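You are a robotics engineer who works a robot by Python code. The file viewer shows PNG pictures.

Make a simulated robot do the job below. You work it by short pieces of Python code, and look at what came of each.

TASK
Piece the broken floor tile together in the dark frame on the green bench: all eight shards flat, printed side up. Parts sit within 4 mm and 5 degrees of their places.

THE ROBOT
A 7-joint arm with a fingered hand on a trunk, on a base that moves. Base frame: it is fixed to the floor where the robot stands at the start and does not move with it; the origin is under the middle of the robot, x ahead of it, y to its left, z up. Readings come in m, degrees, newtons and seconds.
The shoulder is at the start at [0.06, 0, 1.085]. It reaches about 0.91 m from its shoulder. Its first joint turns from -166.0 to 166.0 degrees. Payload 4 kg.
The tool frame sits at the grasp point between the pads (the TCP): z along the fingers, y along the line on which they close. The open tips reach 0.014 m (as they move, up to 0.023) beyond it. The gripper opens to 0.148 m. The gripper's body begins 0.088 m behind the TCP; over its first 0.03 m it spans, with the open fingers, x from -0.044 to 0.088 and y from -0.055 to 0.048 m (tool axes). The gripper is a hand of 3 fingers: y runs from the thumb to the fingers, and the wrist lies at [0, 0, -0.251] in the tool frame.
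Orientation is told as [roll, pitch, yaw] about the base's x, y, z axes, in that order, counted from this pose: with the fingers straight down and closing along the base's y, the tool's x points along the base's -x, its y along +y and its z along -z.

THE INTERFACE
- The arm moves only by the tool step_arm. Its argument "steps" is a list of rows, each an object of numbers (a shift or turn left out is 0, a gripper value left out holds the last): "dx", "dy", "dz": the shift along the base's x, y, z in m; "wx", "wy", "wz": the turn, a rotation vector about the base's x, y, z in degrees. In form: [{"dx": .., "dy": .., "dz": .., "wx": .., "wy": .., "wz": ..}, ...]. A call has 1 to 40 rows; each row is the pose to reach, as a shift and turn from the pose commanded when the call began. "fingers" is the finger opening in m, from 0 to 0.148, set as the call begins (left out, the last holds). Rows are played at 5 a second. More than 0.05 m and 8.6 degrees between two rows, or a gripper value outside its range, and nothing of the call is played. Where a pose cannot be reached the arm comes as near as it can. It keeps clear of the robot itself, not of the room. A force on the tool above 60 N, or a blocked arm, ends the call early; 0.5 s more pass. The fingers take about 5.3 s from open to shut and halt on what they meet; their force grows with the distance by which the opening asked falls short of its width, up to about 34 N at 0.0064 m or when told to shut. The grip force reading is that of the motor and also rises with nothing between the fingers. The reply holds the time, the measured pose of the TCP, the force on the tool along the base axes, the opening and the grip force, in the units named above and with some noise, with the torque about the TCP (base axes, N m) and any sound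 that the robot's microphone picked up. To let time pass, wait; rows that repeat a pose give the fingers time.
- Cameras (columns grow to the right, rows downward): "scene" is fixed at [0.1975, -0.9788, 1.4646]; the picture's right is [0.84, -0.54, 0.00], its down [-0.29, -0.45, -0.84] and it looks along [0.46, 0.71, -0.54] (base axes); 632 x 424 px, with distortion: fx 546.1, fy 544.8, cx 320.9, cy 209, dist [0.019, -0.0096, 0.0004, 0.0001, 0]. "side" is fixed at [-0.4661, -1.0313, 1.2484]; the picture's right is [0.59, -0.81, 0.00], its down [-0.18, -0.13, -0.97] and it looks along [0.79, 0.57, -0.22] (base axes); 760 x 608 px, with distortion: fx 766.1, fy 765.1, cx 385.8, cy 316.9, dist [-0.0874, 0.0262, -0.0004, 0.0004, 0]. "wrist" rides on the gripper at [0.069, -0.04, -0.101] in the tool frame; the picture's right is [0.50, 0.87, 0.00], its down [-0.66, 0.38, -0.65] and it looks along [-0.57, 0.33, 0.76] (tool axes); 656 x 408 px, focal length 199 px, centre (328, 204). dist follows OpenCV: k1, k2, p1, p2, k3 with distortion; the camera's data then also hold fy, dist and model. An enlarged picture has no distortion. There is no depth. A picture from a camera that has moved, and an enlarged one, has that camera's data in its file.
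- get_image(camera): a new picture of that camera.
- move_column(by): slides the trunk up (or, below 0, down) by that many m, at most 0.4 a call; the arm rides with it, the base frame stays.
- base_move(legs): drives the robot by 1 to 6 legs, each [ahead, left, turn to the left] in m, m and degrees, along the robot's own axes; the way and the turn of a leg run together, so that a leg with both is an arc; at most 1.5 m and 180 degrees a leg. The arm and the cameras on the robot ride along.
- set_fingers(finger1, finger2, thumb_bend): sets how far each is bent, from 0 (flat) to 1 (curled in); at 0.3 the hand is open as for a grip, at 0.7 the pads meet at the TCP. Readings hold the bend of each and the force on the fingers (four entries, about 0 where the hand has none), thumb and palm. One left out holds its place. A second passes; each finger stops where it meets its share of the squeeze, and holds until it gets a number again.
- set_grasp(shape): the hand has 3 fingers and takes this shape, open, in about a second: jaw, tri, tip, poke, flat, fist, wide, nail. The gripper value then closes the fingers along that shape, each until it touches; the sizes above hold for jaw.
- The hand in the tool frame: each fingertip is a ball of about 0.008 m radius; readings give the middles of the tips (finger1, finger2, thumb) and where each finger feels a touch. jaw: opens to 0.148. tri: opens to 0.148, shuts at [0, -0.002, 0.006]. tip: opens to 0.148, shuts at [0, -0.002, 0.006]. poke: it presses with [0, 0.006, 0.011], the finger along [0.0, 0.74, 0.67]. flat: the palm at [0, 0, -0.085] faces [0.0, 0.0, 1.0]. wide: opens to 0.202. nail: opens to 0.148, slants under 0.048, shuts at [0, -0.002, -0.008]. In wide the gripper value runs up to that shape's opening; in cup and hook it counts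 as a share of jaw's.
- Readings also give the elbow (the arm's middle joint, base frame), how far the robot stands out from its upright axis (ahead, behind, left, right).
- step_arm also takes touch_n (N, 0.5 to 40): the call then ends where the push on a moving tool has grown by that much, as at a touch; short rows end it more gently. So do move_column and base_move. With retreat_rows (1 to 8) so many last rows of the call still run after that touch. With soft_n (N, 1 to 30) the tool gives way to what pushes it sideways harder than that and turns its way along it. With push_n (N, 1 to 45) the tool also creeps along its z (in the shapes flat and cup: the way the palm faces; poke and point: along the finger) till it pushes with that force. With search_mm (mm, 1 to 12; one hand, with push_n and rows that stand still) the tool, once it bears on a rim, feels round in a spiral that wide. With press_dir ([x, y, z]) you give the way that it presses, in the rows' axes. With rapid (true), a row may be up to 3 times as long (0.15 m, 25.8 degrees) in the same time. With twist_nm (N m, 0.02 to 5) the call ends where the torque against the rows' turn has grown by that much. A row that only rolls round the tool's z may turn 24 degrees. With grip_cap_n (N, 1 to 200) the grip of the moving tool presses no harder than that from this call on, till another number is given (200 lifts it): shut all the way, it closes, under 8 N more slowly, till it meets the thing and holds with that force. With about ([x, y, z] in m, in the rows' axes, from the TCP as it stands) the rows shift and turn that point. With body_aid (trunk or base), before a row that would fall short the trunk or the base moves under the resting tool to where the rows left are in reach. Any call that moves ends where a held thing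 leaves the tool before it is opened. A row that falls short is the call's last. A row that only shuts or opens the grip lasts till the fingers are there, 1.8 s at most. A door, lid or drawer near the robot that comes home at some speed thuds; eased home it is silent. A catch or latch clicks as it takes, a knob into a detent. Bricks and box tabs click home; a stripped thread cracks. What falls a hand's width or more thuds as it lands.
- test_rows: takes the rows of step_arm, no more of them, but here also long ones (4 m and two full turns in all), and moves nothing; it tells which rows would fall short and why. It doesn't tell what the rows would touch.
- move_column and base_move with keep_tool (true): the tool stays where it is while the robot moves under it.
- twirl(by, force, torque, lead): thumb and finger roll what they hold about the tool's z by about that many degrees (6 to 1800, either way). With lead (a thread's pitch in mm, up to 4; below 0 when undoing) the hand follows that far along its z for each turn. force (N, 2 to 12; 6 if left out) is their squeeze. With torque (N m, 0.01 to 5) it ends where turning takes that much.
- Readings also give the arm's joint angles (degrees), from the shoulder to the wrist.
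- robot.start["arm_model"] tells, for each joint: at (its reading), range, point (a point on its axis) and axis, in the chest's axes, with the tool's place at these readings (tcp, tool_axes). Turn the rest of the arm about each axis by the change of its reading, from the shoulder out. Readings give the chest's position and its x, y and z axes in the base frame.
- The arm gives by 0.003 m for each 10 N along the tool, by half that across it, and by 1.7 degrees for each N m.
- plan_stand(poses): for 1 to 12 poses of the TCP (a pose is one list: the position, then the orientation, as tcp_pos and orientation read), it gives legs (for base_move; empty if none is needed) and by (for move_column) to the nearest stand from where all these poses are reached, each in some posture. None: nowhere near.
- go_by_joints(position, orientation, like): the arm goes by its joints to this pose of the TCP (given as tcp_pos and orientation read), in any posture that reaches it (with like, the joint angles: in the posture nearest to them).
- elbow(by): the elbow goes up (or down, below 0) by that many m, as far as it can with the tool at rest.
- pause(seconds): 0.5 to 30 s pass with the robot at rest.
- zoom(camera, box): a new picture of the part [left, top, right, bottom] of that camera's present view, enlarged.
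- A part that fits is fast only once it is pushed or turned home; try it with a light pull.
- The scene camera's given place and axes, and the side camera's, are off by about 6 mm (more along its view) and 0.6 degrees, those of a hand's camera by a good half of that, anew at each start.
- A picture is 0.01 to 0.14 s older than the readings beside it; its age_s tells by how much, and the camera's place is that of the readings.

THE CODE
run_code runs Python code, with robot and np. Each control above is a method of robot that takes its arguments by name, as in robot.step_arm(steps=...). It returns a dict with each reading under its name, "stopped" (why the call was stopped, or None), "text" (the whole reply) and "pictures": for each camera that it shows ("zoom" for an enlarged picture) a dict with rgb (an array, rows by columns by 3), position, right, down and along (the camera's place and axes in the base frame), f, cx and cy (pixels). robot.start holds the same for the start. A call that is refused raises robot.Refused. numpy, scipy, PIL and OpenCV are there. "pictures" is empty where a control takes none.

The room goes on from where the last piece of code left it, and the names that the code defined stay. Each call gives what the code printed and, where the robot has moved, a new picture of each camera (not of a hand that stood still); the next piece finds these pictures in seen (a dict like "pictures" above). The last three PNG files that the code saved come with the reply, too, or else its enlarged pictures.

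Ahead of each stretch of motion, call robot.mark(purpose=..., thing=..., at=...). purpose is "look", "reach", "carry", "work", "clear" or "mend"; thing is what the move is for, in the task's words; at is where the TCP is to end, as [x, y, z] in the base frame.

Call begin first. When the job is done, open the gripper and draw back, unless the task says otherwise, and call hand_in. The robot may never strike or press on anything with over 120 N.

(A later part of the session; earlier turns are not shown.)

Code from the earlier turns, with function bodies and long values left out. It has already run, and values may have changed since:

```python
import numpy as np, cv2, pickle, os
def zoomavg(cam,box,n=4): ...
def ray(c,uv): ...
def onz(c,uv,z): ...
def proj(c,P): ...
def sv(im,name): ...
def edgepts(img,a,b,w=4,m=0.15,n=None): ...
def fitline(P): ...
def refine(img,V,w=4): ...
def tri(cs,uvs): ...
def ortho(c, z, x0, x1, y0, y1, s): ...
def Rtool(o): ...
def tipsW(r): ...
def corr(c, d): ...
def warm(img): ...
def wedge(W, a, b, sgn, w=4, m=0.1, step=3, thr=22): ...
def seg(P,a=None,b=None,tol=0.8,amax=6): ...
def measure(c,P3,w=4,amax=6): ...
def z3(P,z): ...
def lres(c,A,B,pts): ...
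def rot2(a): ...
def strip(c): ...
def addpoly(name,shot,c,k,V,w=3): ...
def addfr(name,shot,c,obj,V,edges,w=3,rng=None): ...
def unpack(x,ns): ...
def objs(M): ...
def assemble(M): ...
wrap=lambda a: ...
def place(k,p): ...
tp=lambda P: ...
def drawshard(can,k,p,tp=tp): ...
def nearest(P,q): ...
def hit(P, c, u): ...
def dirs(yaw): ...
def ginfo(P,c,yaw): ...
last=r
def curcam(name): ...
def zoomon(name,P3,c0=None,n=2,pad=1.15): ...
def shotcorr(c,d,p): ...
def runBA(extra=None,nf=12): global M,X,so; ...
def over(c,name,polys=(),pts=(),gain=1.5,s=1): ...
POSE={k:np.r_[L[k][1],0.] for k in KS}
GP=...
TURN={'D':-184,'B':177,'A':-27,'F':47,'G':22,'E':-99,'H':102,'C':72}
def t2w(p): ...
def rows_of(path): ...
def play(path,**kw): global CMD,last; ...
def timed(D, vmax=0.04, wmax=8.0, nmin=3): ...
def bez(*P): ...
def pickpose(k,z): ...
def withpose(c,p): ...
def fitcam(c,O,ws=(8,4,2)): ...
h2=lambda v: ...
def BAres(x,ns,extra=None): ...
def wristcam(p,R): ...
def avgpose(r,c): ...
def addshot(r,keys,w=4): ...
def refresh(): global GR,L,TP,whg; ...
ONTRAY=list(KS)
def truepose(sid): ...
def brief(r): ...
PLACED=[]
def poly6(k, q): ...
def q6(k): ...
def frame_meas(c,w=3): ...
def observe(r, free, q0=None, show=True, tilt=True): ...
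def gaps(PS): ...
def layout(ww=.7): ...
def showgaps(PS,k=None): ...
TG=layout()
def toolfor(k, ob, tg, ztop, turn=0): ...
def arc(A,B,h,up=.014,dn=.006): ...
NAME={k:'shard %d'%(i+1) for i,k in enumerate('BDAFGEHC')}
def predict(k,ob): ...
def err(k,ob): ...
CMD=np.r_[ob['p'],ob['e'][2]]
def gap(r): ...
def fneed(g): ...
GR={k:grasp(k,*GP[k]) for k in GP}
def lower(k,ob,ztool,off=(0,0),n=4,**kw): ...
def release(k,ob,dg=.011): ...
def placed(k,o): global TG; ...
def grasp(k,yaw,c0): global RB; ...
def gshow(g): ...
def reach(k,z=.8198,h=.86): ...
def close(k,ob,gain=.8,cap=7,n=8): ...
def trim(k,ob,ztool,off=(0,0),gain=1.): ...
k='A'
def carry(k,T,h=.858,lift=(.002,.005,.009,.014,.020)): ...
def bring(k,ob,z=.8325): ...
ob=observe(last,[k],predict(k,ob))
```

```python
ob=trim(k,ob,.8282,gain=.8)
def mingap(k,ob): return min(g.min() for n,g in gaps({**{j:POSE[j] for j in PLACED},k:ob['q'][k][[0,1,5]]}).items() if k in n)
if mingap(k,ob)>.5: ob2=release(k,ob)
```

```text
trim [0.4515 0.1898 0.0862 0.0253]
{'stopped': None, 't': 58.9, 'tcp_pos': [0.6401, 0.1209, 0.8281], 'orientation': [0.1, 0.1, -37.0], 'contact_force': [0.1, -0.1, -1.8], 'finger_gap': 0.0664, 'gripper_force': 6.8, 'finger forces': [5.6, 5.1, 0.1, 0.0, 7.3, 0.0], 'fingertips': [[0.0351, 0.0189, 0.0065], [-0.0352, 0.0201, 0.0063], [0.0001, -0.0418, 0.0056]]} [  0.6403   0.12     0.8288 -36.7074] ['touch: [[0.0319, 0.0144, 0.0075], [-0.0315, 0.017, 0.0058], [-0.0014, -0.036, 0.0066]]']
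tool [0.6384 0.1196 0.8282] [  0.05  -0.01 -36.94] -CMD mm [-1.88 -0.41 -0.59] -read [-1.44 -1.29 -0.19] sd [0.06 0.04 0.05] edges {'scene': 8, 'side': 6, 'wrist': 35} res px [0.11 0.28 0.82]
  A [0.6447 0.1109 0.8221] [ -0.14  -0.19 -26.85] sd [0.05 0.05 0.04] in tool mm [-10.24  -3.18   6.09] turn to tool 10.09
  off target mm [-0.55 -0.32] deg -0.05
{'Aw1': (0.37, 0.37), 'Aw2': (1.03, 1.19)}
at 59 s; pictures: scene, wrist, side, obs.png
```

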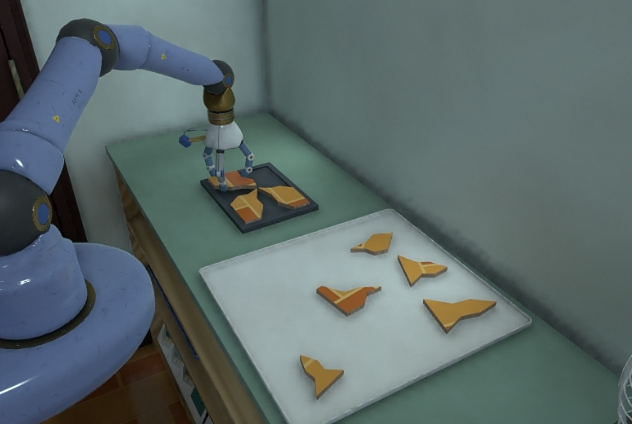

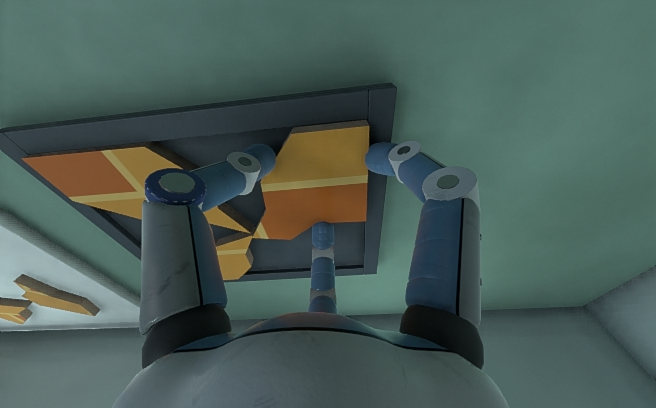

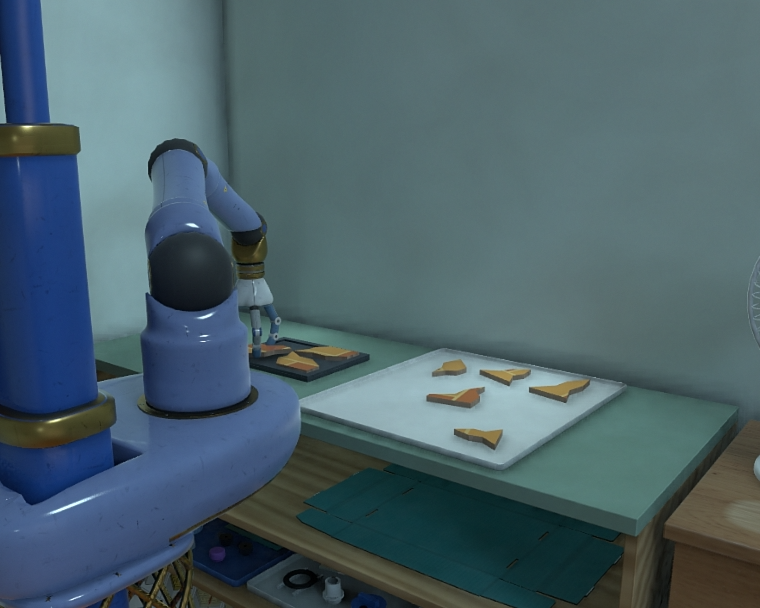

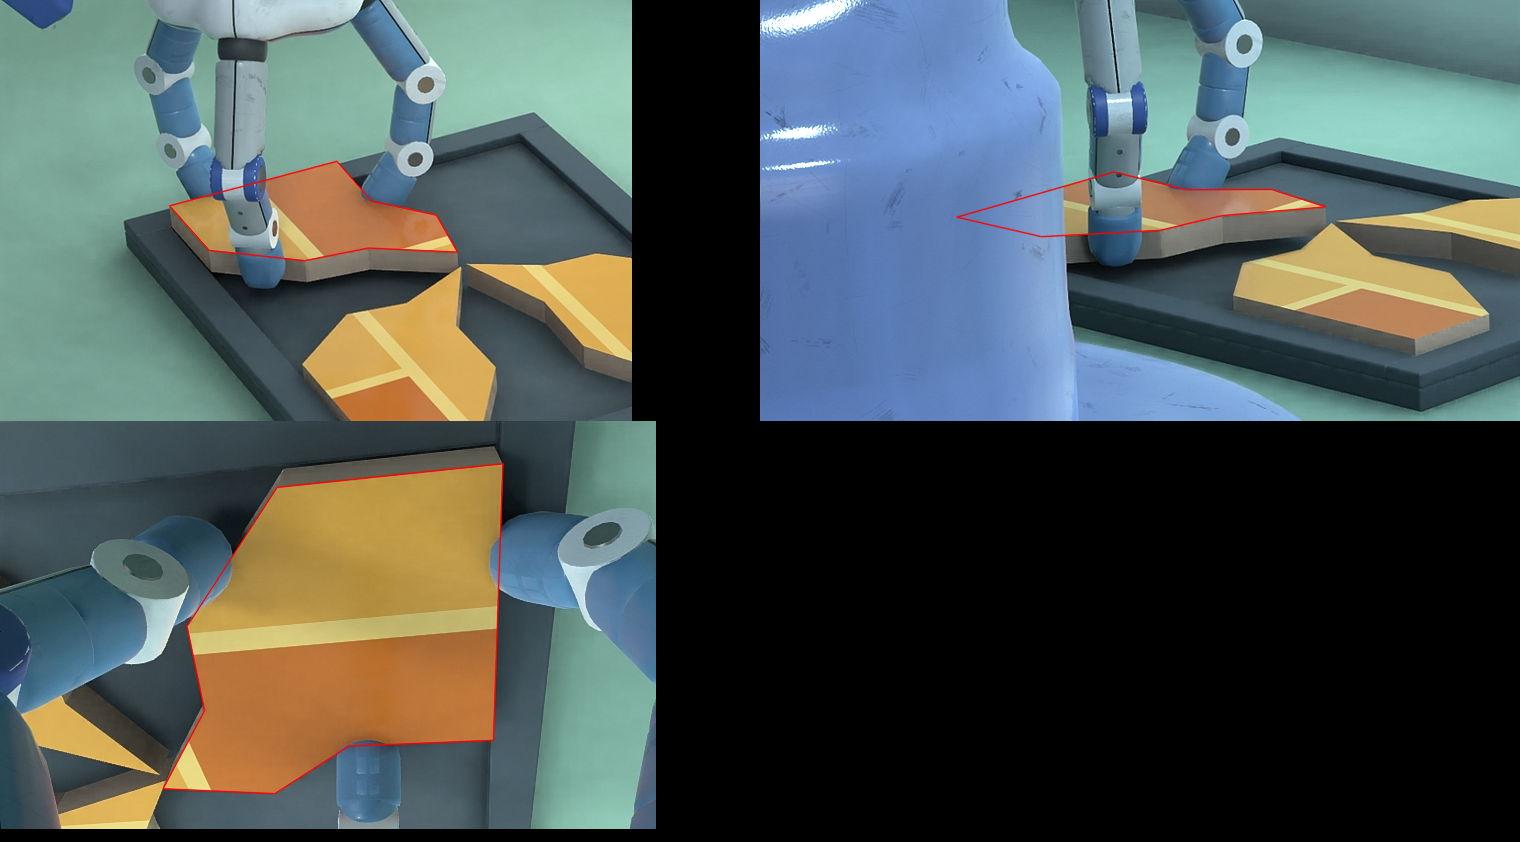

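```python
ob=trim(k,ob,.8282,off=(0,.0002),gain=.8)
if mingap(k,ob)>.3: ob2=release(k,ob)
```

```text
trim [0.4348 0.4112 0.0226 0.0407]
{'stopped': None, 't': 59.4, 'tcp_pos': [0.6401, 0.1209, 0.8281], 'orientation': [0.1, 0.0, -37.0], 'contact_force': [0.2, 0.6, 0.1], 'finger_gap': 0.0664, 'gripper_force': 7.0, 'finger forces': [5.6, 5.2, 0.0, 0.1, 7.3, 0.0], 'fingertips': [[0.0351, 0.0189, 0.0065], [-0.0352, 0.0201, 0.0063], [0.0001, -0.0418, 0.0056]]} [  0.6407   0.1204   0.8288 -36.6666] ['touch: [[0.0317, 0.015, 0.0065], [-0.0311, 0.018, 0.0061], [-0.0006, -0.0358, 0.0061]]']
tool [0.6384 0.1196 0.8282] [  0.05  -0.01 -36.94] -CMD mm [-2.3  -0.82 -0.61] -read [-1.47 -1.26 -0.22] sd [0.06 0.05 0.05] edges {'scene': 8, 'side': 6, 'wrist': 35} res px [0.13 0.28 0.81]
  A [0.6447 0.1109 0.8221] [ -0.15  -0.2  -26.85] sd [0.05 0.05 0.04] in tool mm [-10.23  -3.19   6.09] turn to tool 10.09
  off target mm [-0.56 -0.32] deg -0.05
{'Aw1': (0.36, 0.37), 'Aw2': (1.03, 1.19)}
{'stopped': None, 't': 60.6, 'tcp_pos': [0.6402, 0.121, 0.8281], 'orientation': [0.1, 0.0, -37.0], 'contact_force': [-0.4, 0.4, 0.1], 'finger_gap': 0.0772, 'gripper_force': 0.1, 'finger forces': [0.2, 0.0, 0.1, 0.0, 0.0, 0.0], 'fingertips': [[0.041, 0.0233, 0.0061], [-0.0397, 0.0237, 0.0061], [0.0003, -0.0475, 0.006]]} [  0.6407   0.1204   0.8288 -36.6666] []
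tool [0.6385 0.1197 0.8281] [  0.03  -0.05 -36.95] -CMD mm [-2.19 -0.72 -0.68] -read [-1.41 -1.3  -0.25] sd [0.06 0.05 0.05] edges {'scene': 8, 'side': 6, 'wrist': 37} res px [0.15 0.31 0.82]
  A [0.6449 0.1105 0.8169] [  0.1   -0.03 -26.6 ] sd [0.05 0.05 0.05] in tool mm [-10.65  -3.55  11.21] turn to tool 10.35
  off target mm [-0.32 -0.77] deg 0.2
{'Aw1': (0.44, 0.63), 'Aw2': (1.5, 1.67)}
  moved mm [ 0.24 -0.45 -5.18] 0.25
at 61 s; pictures: scene, wrist, side, obs.png
```

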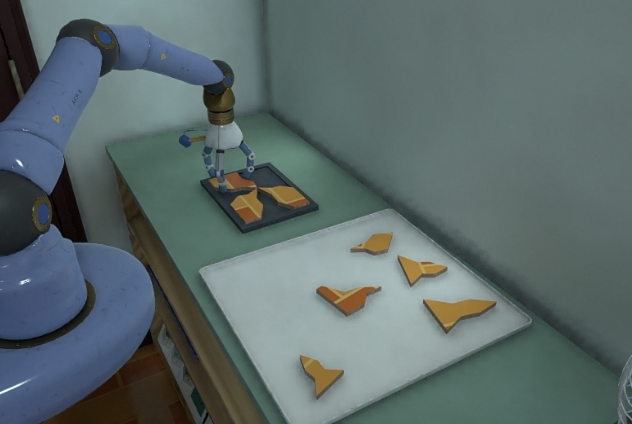

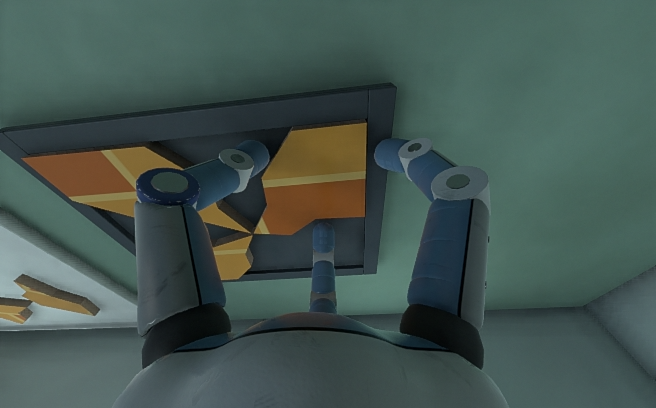

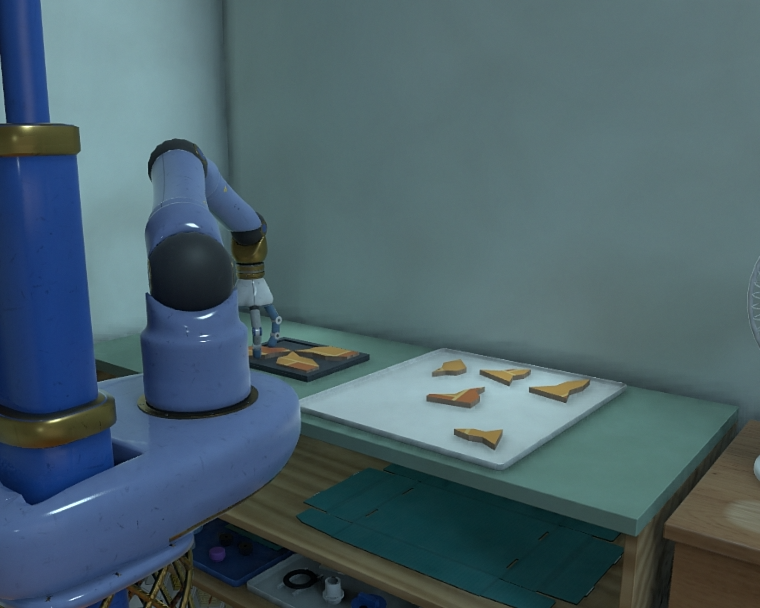

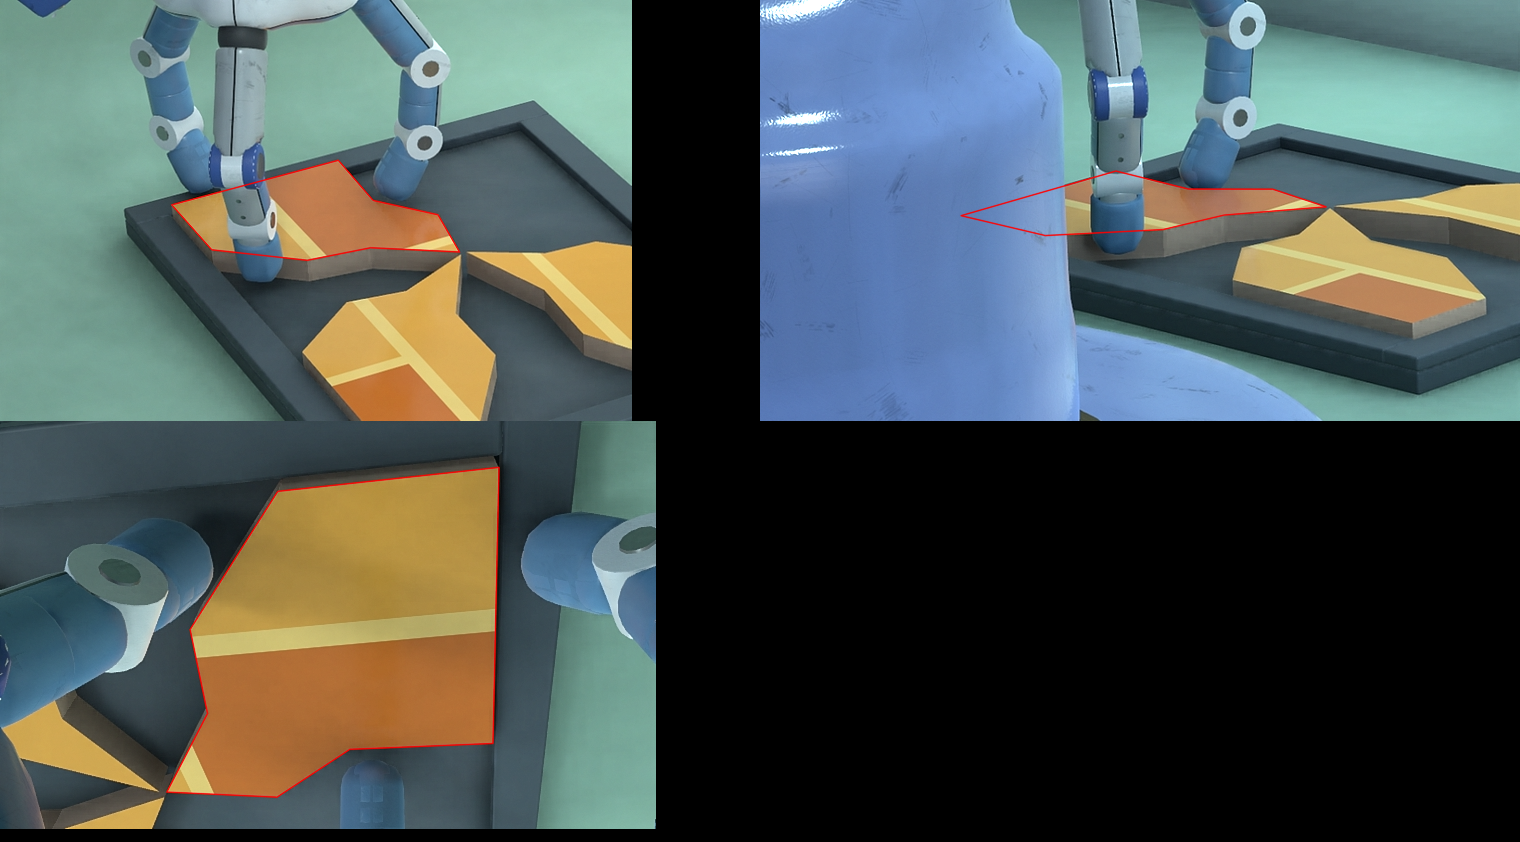

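```python
placed('A',ob2);showgaps(TG,'G');showgaps(TG,'E')
CMD=np.r_[ob2['p']+[.0008,.0005,0],CMD[3]];ob2['cmd']=CMD.copy()
P=place('A',POSE['A']);print(P)
e=(P[5]-P[4]);e/=np.linalg.norm(e);n=np.array([-e[1],e[0]]);m=P[4]+e*.009;print(m,n)
U=dirs(CMD[3]);r0,r1=.047,.066
th0=CMD[:2]+U[2]*r0;th1=m+n*.011
D=bez(th0,th0+[.002,-.022],th1+[-.012,-.004],th1);path=[]
for i,s in enumerate([.04,.14,.3,.48,.66,.82,.94,1]):
    th=D[int(s*399)];rr=min(r1,r0+.014*(.2*(i+1)+.1));c=th-U[2]*rr;path.append(np.r_[c,[.829,.8295,.8295,.8295,.8295,.829,.8275,.8262][i],CMD[3]])
    print((c+U*rr).round(4).tolist(),[round(min(nearest(place(j,POSE[j]),t)[0] for j in PLACED),4) for t in c+U*rr])
```

```text
{'Gw1': (0.55, 0.56), 'AG': (0.72, 1.05), 'GD': (0.69, 1.46)}
{'Ew3': (1.82, 1.82), 'Ew2': (0.67, 0.9), 'FE': (0.93, 1.51), 'EA': (1.03, 1.59)}
[[0.6759 0.1489]
 [0.6732 0.1093]
 [0.6905 0.0841]
 [0.6841 0.0521]
 [0.6552 0.0743]
 [0.6293 0.0788]
 [0.6002 0.1072]
 [0.601  0.1505]]
[0.6464 0.0759] [-0.1708 -0.9853]
[[0.6218, 0.1682], [0.693, 0.1152], [0.6115, 0.0801]] [np.float64(0.0181), np.float64(0.0194), np.float64(0.0114)]
[[0.6239, 0.1675], [0.6989, 0.1117], [0.613, 0.0746]] [np.float64(0.0175), np.float64(0.0225), np.float64(0.0143)]
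[[0.6284, 0.166], [0.7073, 0.1073], [0.617, 0.0683]] [np.float64(0.0161), np.float64(0.027), np.float64(0.0161)]
[[0.6353, 0.1668], [0.7181, 0.1052], [0.6233, 0.0643]] [np.float64(0.0171), np.float64(0.0346), np.float64(0.0157)]
[[0.6432, 0.1703], [0.7299, 0.1057], [0.6307, 0.0629]] [np.float64(0.0207), np.float64(0.0449), np.float64(0.0155)]
[[0.6505, 0.1755], [0.7411, 0.1081], [0.6374, 0.0633]] [np.float64(0.0261), np.float64(0.056), np.float64(0.0139)]
[[0.6555, 0.1779], [0.7472, 0.1096], [0.6422, 0.0644]] [np.float64(0.0286), np.float64(0.0622), np.float64(0.0121)]
[[0.6577, 0.1786], [0.7494, 0.1103], [0.6445, 0.065]] [np.float64(0.0293), np.float64(0.0645), np.float64(0.011)]
at 61 s; pictures: none, as the robot has not moved
```

```python
path+=[path[-1]+[0,d,0,0] for d in(.002,.0032,.0042,.0042)]
robot.mark(purpose='work',thing=NAME[k],at=[float(v) for v in path[-1][:3]])
r=play(path,fingers=gap(r1),grip_cap_n=200);brief(r)
ob2=observe(last,[k]);err(k,ob2)
```

```text
{'stopped': None, 't': 63.1, 'tcp_pos': [0.6847, 0.1239, 0.8253], 'orientation': [0.0, 0.0, -37.0], 'contact_force': [0.5, 0.0, 0.2], 'finger_gap': 0.1155, 'gripper_force': 0.0, 'finger forces': [0.0, 0.0, 0.0, 0.1, 0.1, 0.0], 'fingertips': [[0.0555, 0.0323, 0.0056], [-0.0573, 0.0329, 0.0053], [0.0003, -0.0664, 0.0061]]} [  0.6839   0.1222   0.8262 -36.6666] []
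tool [0.6837 0.1214 0.826 ] [  0.03  -0.06 -36.93] -CMD mm [-0.21 -0.78 -0.16] -read [-1.02 -1.74  0.7 ] sd [0.06 0.04 0.07] edges {'scene': 7, 'side': 6, 'wrist': 27} res px [0.16 0.35 0.46]
  A [0.6448 0.1105 0.8169] [  0.05  -0.06 -26.63] sd [0.05 0.05 0.04] in tool mm [ 24.51 -32.06   9.09] turn to tool 10.3
  off target mm [-0.07  0.02] deg -0.04
{'Aw1': (0.4, 0.56), 'Aw2': (1.5, 1.62)}
at 63 s; pictures: scene, wrist, side, obs.png
```

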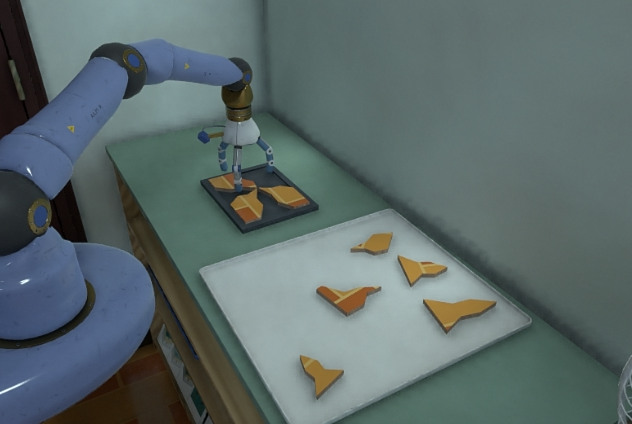

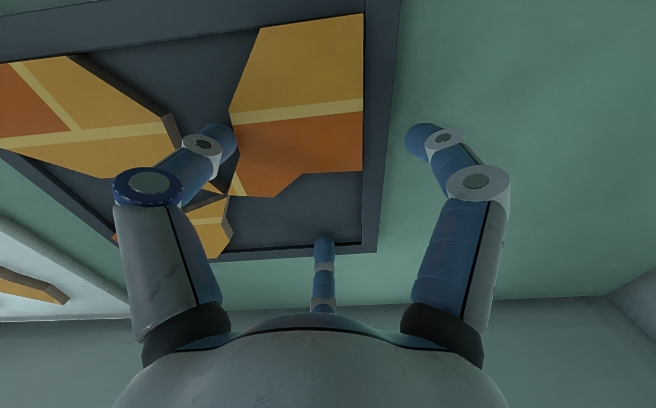

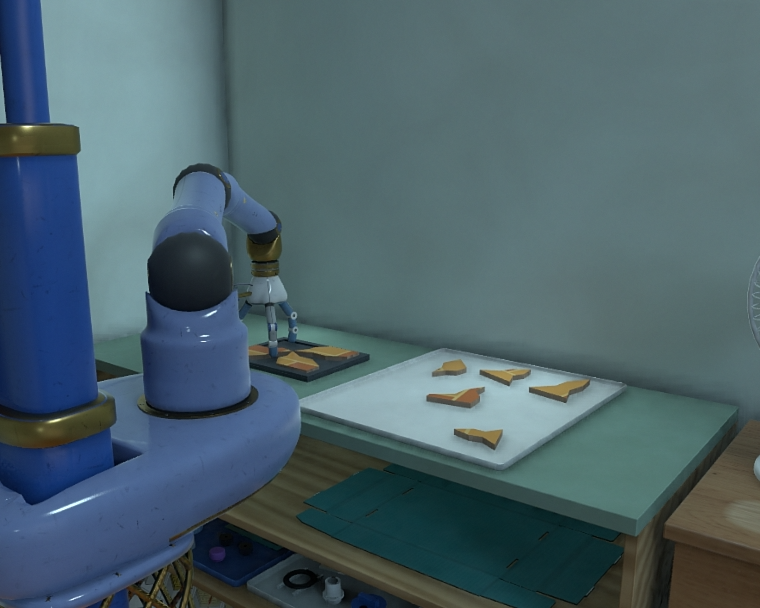

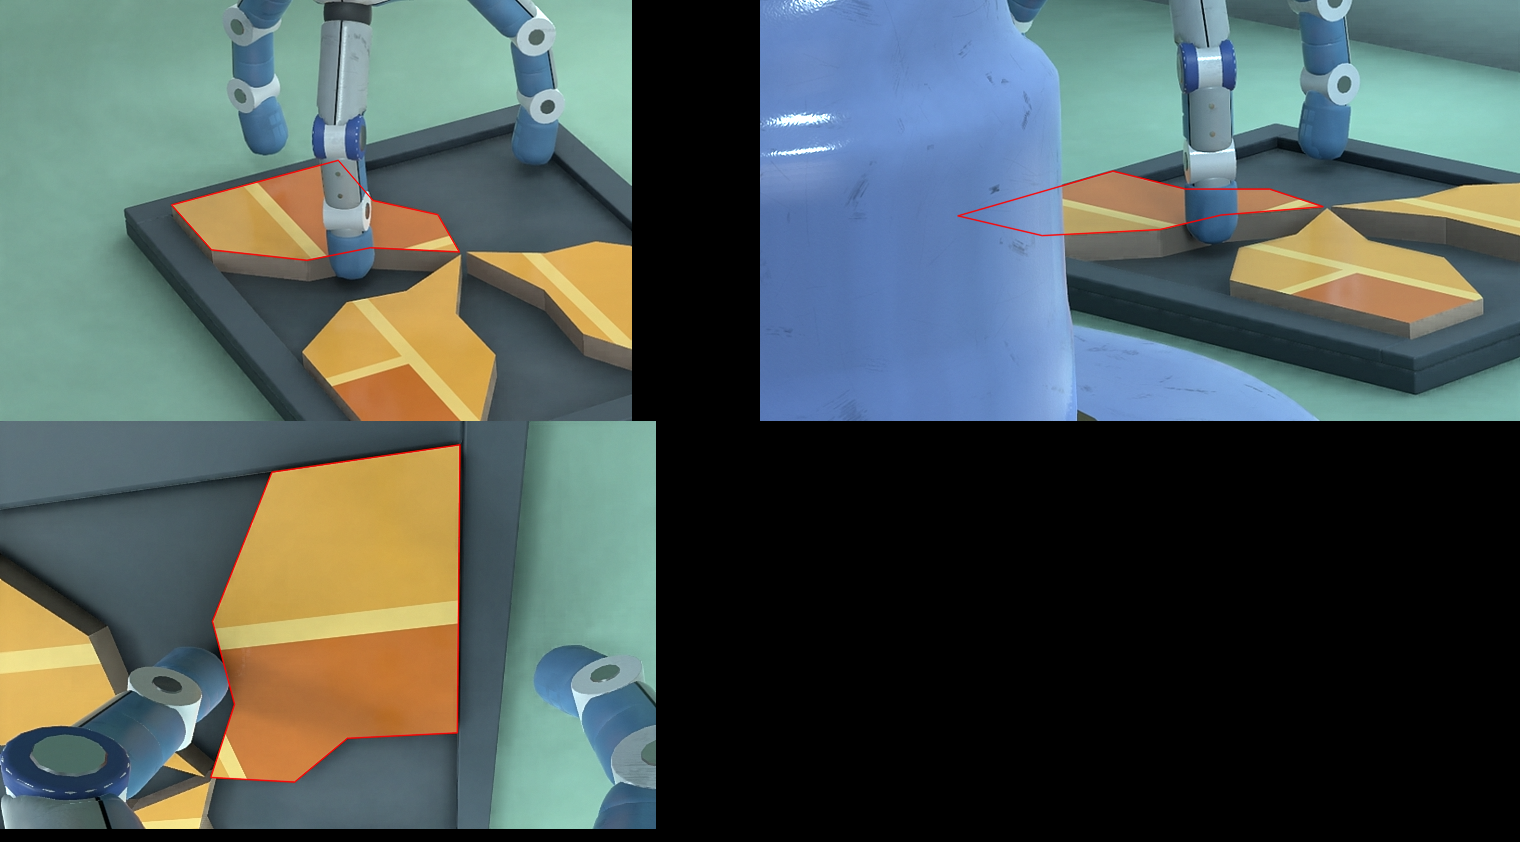

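```python
r=play([CMD+np.array([-.0004,.003,0,0])*s for s in(.35,.65,.85,1,1)],touch_n=3);brief(r)
ob2=observe(last,[k]);err(k,ob2)
```

```text
{'stopped': None, 't': 64.3, 'tcp_pos': [0.6851, 0.1258, 0.8254], 'orientation': [-0.1, 0.1, -36.9], 'contact_force': [1.1, -1.0, 0.1], 'finger_gap': 0.1163, 'gripper_force': 0.1, 'finger forces': [0.1, 0.0, 0.0, 0.0, 0.9, 0.0], 'fingertips': [[0.0555, 0.0323, 0.0056], [-0.0573, 0.0329, 0.0053], [-0.0008, -0.0671, 0.006]]} [  0.6835   0.1252   0.8262 -36.6666] ['touch: [-, -, [0.003, -0.0612, 0.0086]]']
tool [0.6833 0.1242 0.8266] [  0.01  -0.08 -36.88] -CMD mm [-0.22 -0.94  0.41] -read [-1.46 -0.85  0.9 ] sd [0.06 0.04 0.07] edges {'scene': 6, 'side': 6, 'wrist': 29} res px [0.17 0.35 0.52]
  A [0.6447 0.1119 0.8169] [  0.04  -0.06 -26.81] sd [0.05 0.05 0.04] in tool mm [ 23.42 -33.02   9.68] turn to tool 10.07
  off target mm [-0.17  1.4 ] deg -0.21
{'Aw1': (0.38, 0.41), 'Aw2': (0.11, 0.22)}
at 64 s; pictures: scene, wrist, side, obs.png
```

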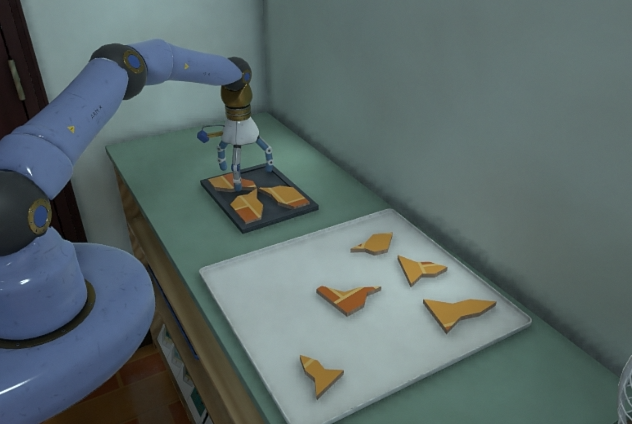

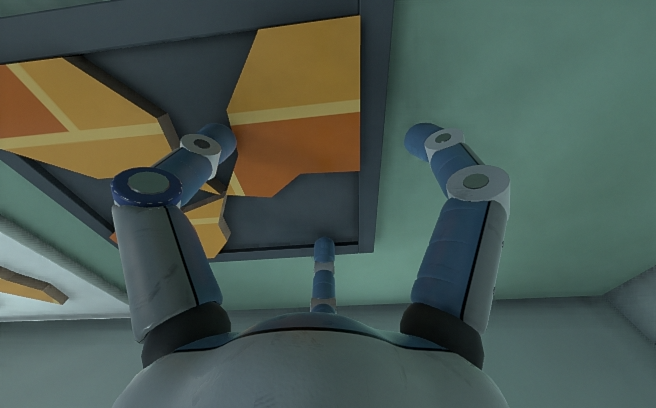

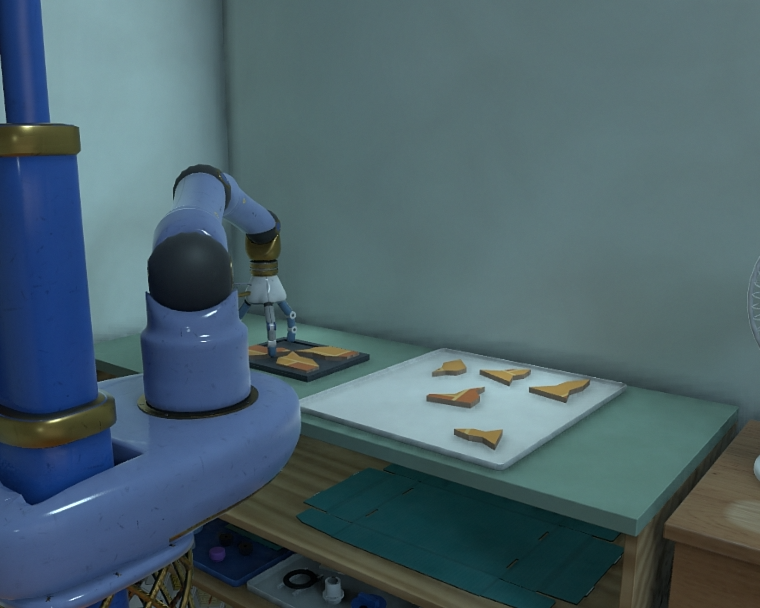

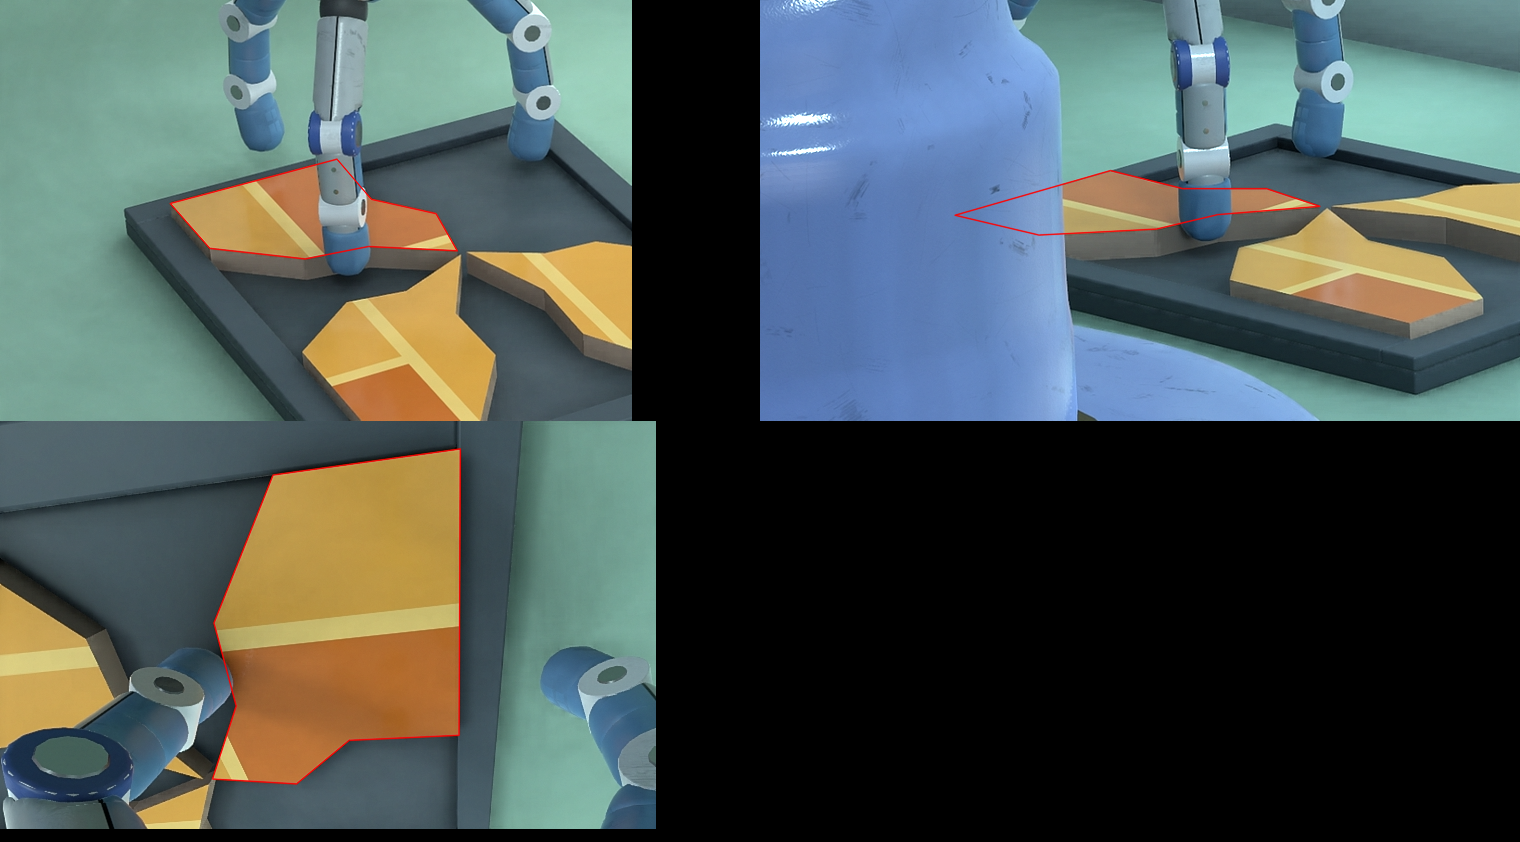

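```python
placed('A',ob2);showgaps(TG)
RBS=[.0058,.0058,.0072]
for y in (-4,-1,2,5): gshow(grasp('G',y,(-6,4)))
for y in (-108,-105,-102): gshow(grasp('H',y,(-18,5)))
```

```text
{'Aw1': (0.38, 0.41), 'Gw1': (0.73, 0.84), 'Dw1': (0.02, 0.71), 'Dw0': (0.78, 1.13), 'Hw0': (0.8, 1.12), 'Bw0': (0.82, 0.99), 'Bw3': (0.77, 0.97), 'Cw3': (0.75, 0.82), 'Fw3': (0.78, 0.95), 'Ew3': (1.76, 1.79), 'Ew2': (0.69, 0.71), 'Aw2': (0.11, 0.22), 'AG': (1.11, 1.73), 'GD': (1.07, 1.8), 'DH': (1.09, 1.7), 'HB': (1.29, 1.49), 'BC': (1.08, 1.32), 'CF': (1.1, 1.26), 'FE': (0.96, 1.53), 'EA': (1.07, 1.64)}
   -4 [-5.8  4.5] 28.7 32.4 [6. 1. 4.] [ 11.  32. -28.] [39. 12.  3.] [0.19 0.37 0.44] 16
   -1 [-5.8  3.7] 28.7 32.3 [6. 1. 4.] [  8.  29. -31.] [42. 11.  5.] [0.2  0.37 0.42] 14
   2 [-5.9  2.9] 28.7 32.3 [6. 1. 4.] [  5.  26. -34.] [44. 10.  7.] [0.21 0.38 0.4 ] 14
   5 [-6.  2.] 28.9 32.4 [6. 1. 4.] [  2.  23. -37.] [43.  9.  8.] [0.22 0.39 0.39] 15
   -108 [-19.2   5.2] 29.8 33.0 [0. 5. 6.] [2. 4. 5.] [ 8.  8. 40.] [ 0.65  0.58 -0.23] 5
   -105 [-19.2   5.2] 29.7 32.9 [0. 5. 6.] [-1.  1.  2.] [10.  6. 41.] [ 0.62  0.62 -0.23] 1
   -102 [-19.2   5.3] 29.7 33.0 [0. 5. 6.] [-4. -2. -1.] [11.  5. 39.] [ 0.58  0.65 -0.23] 3
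at 64 s; pictures: none, as the robot has not moved
```

```python
def clear(d=(0,0)):
    robot.mark(purpose='clear',thing=NAME[k],at=[float(v) for v in CMD[:3]+[d[0],d[1],.014]])
    r=play([CMD+[d[0],d[1],.003,0],CMD+[d[0],d[1],.014,0]]);return r
clear((0,-.002))
def reach(k,z=.8198,h=.86,pre=(.004,.012)):
    g=GR[k];T=pickpose(k,z);ro=g['r9']+.004
    cl=min(nearest(place(j,POSE[j]),t)[0] for j in ONTRAY+PLACED if j!=k for t in T[:2]+dirs(T[3])*ro);assert cl>.016,cl
    pre=[CMD+[0,0,d,0] for d in pre];A=pre[-1] if pre else CMD
    path=np.array(pre+list(timed(arc(A,T+[0,0,.014,0],h,.003,.004),vmax=.04,wmax=8.3))+[T+[0,0,d,0] for d in(.009,.0045,.0015,0,0)])
    t=robot.test_rows(steps=rows_of(path))['text'];print(len(path),t.split('\n')[0]);assert 'every row is in reach' in t,t
    robot.mark(purpose='reach',thing=NAME[k],at=[float(v) for v in T[:3]])
    r=play(path,fingers=gap(ro),grip_cap_n=200);brief(r);return r
NAME.update(H='shard 4',G='shard 5')
k='H';GP[k]=(-105,(-18,5));GR[k]=grasp(k,*GP[k])
reach(k,pre=())
ob=observe(last,[k,'A','B','D']);print(pickpose(k,0));print({j:((ob['q'][j][[0,1,5]]-POSE[j])*[1000,1000,57.3]).round(2) for j in PLACED})
```

```text
25 every row is in reach
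{'stopped': None, 't': 70.3, 'tcp_pos': [0.7703, -0.5047, 0.8199], 'orientation': [0.0, -0.1, -105.0], 'contact_force': [0.3, -0.1, 0.8], 'finger_gap': 0.0593, 'gripper_force': 0.0, 'finger forces': [0.0, 0.0, 0.1, 0.1, 0.1, 0.0], 'fingertips': [[0.0316, 0.0173, 0.0056], [-0.0318, 0.0174, 0.0061], [0.0009, -0.0371, 0.0056]]} [   0.7696   -0.5056    0.8198 -105.    ] []
tool [ 0.7696 -0.5032  0.8206] [  -0.     -0.24 -105.05] -CMD mm [-0.05  2.35  0.84] -read [-0.52  2.23  0.75] sd [0.09 0.05 0.13] edges {'scene': 29, 'side': 28, 'wrist': 11} res px [0.09 0.21 0.42]
  H [ 0.7889 -0.5108  0.8128] [0.1  0.01 0.04] sd [0.08 0.06 0.06] in tool mm [-2.22 20.6   7.89] turn to tool 105.1
  A [0.645  0.1123 0.8167] [  0.07  -0.11 -26.78] sd [0.13 0.19 0.09] in tool mm [ 562.11 -280.16    1.68] turn to tool 78.27
  B [ 0.7263 -0.0167  0.8167] [   0.05   -0.12 -183.37] sd [0.09 0.13 0.06] in tool mm [ 458.56 -168.19    2.07] turn to tool -78.31
  D [ 0.6299 -0.011   0.8168] [  0.    -0.08 175.84] sd [0.09 0.12 0.06] in tool mm [ 439.09 -262.76    2.08] turn to tool -79.1
[   0.7696   -0.5056    0.     -105.    ]
{'B': array([0.14, 0.27, 0.04]), 'D': array([0.12, 0.2 , 0.01]), 'A': array([0.29, 0.47, 0.03])}
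at 70 s; pictures: scene, wrist, side, obs.png
```

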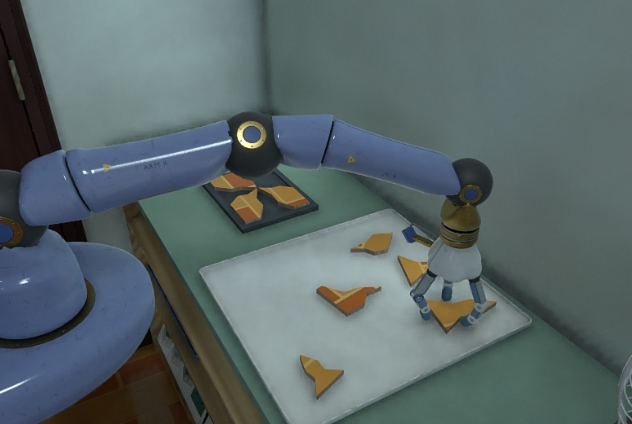

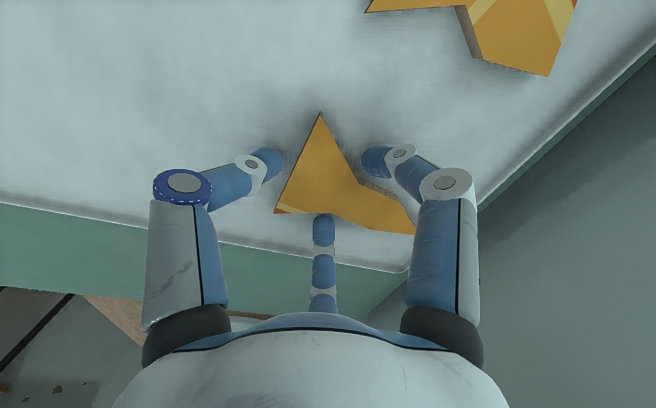

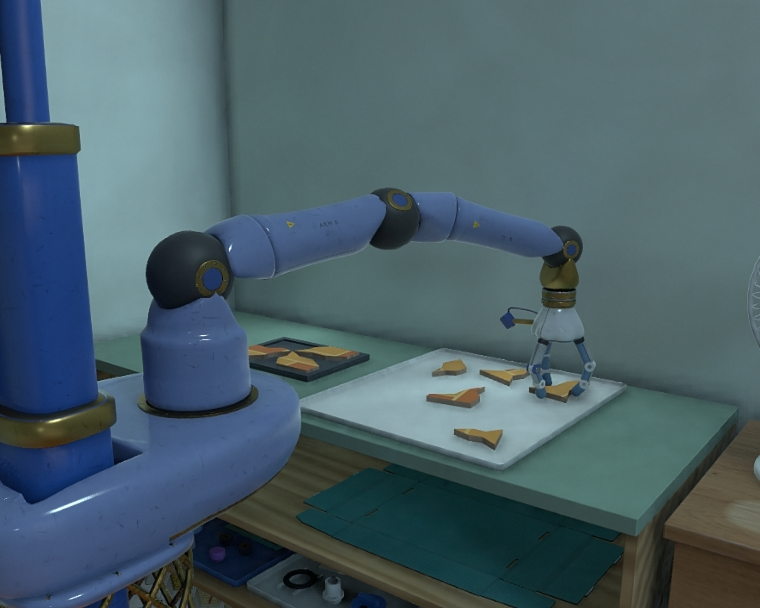

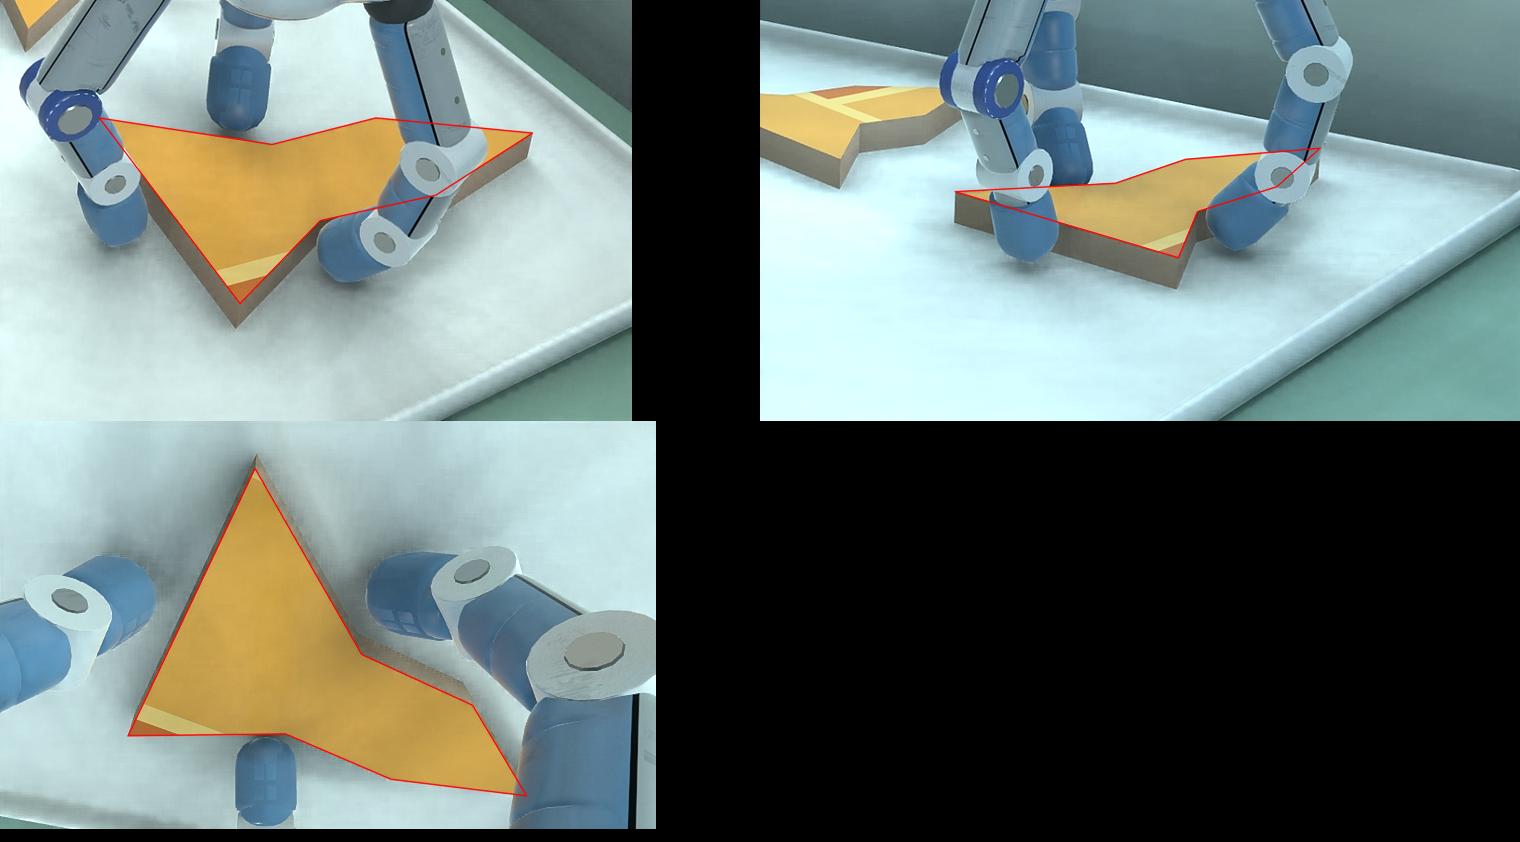

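```python
def close(k,ob,gain=.9,cap=7,n=7):
    T=pickpose(k,0);d=np.r_[(T[:2]-ob['p'][:2])*gain,.8181-ob['p'][2],wrap(T[3]-ob['e'][2])];print(d);G=CMD+d
    if d[2]<-.0016: play([G+[0,0,.0008,0]])
    r=play([G]*n,fingers=gap(GR[k]['r'])-.007,grip_cap_n=cap,push_n=3);brief(r);print(r.get('mean force'))
    return observe(r,[k])
ob=close(k,ob)
```

```text
[ 0.     -0.0021 -0.0025  0.0548]
{'stopped': None, 't': 73.4, 'tcp_pos': [0.7715, -0.5063, 0.8185], 'orientation': [0.1, -0.2, -105.0], 'contact_force': [-0.3, -0.8, 2.9], 'finger_gap': 0.0464, 'gripper_force': 7.0, 'finger forces': [5.5, 5.6, 0.0, 0.0, 5.0, 0.0], 'fingertips': [[0.0263, 0.0144, 0.0044], [-0.0246, 0.014, 0.0055], [0.0001, -0.0305, 0.005]]} [   0.7696   -0.5077    0.8173 -104.9452] ['touch: [[0.0201, 0.0112, 0.0049], [-0.0204, 0.0109, 0.0049], [-0.0002, -0.0242, 0.0061]]']
[-0.15, -0.26, 2.93]
tool [ 0.77   -0.5055  0.8182] [   0.1    -0.29 -105.07] -CMD mm [0.36 2.24 0.92] -read [-1.04  2.02 -0.1 ] sd [0.11 0.11 0.18] edges {'scene': 6, 'side': 5, 'wrist': 7} res px [0.06 0.17 1.48]
  H [ 0.7883 -0.5107  0.8128] [ 0.05 -0.04 -0.07] sd [0.1  0.07 0.07] in tool mm [-0.28 19.01  5.41] turn to tool 105.0
at 73 s; pictures: scene, wrist, side, obs.png
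```

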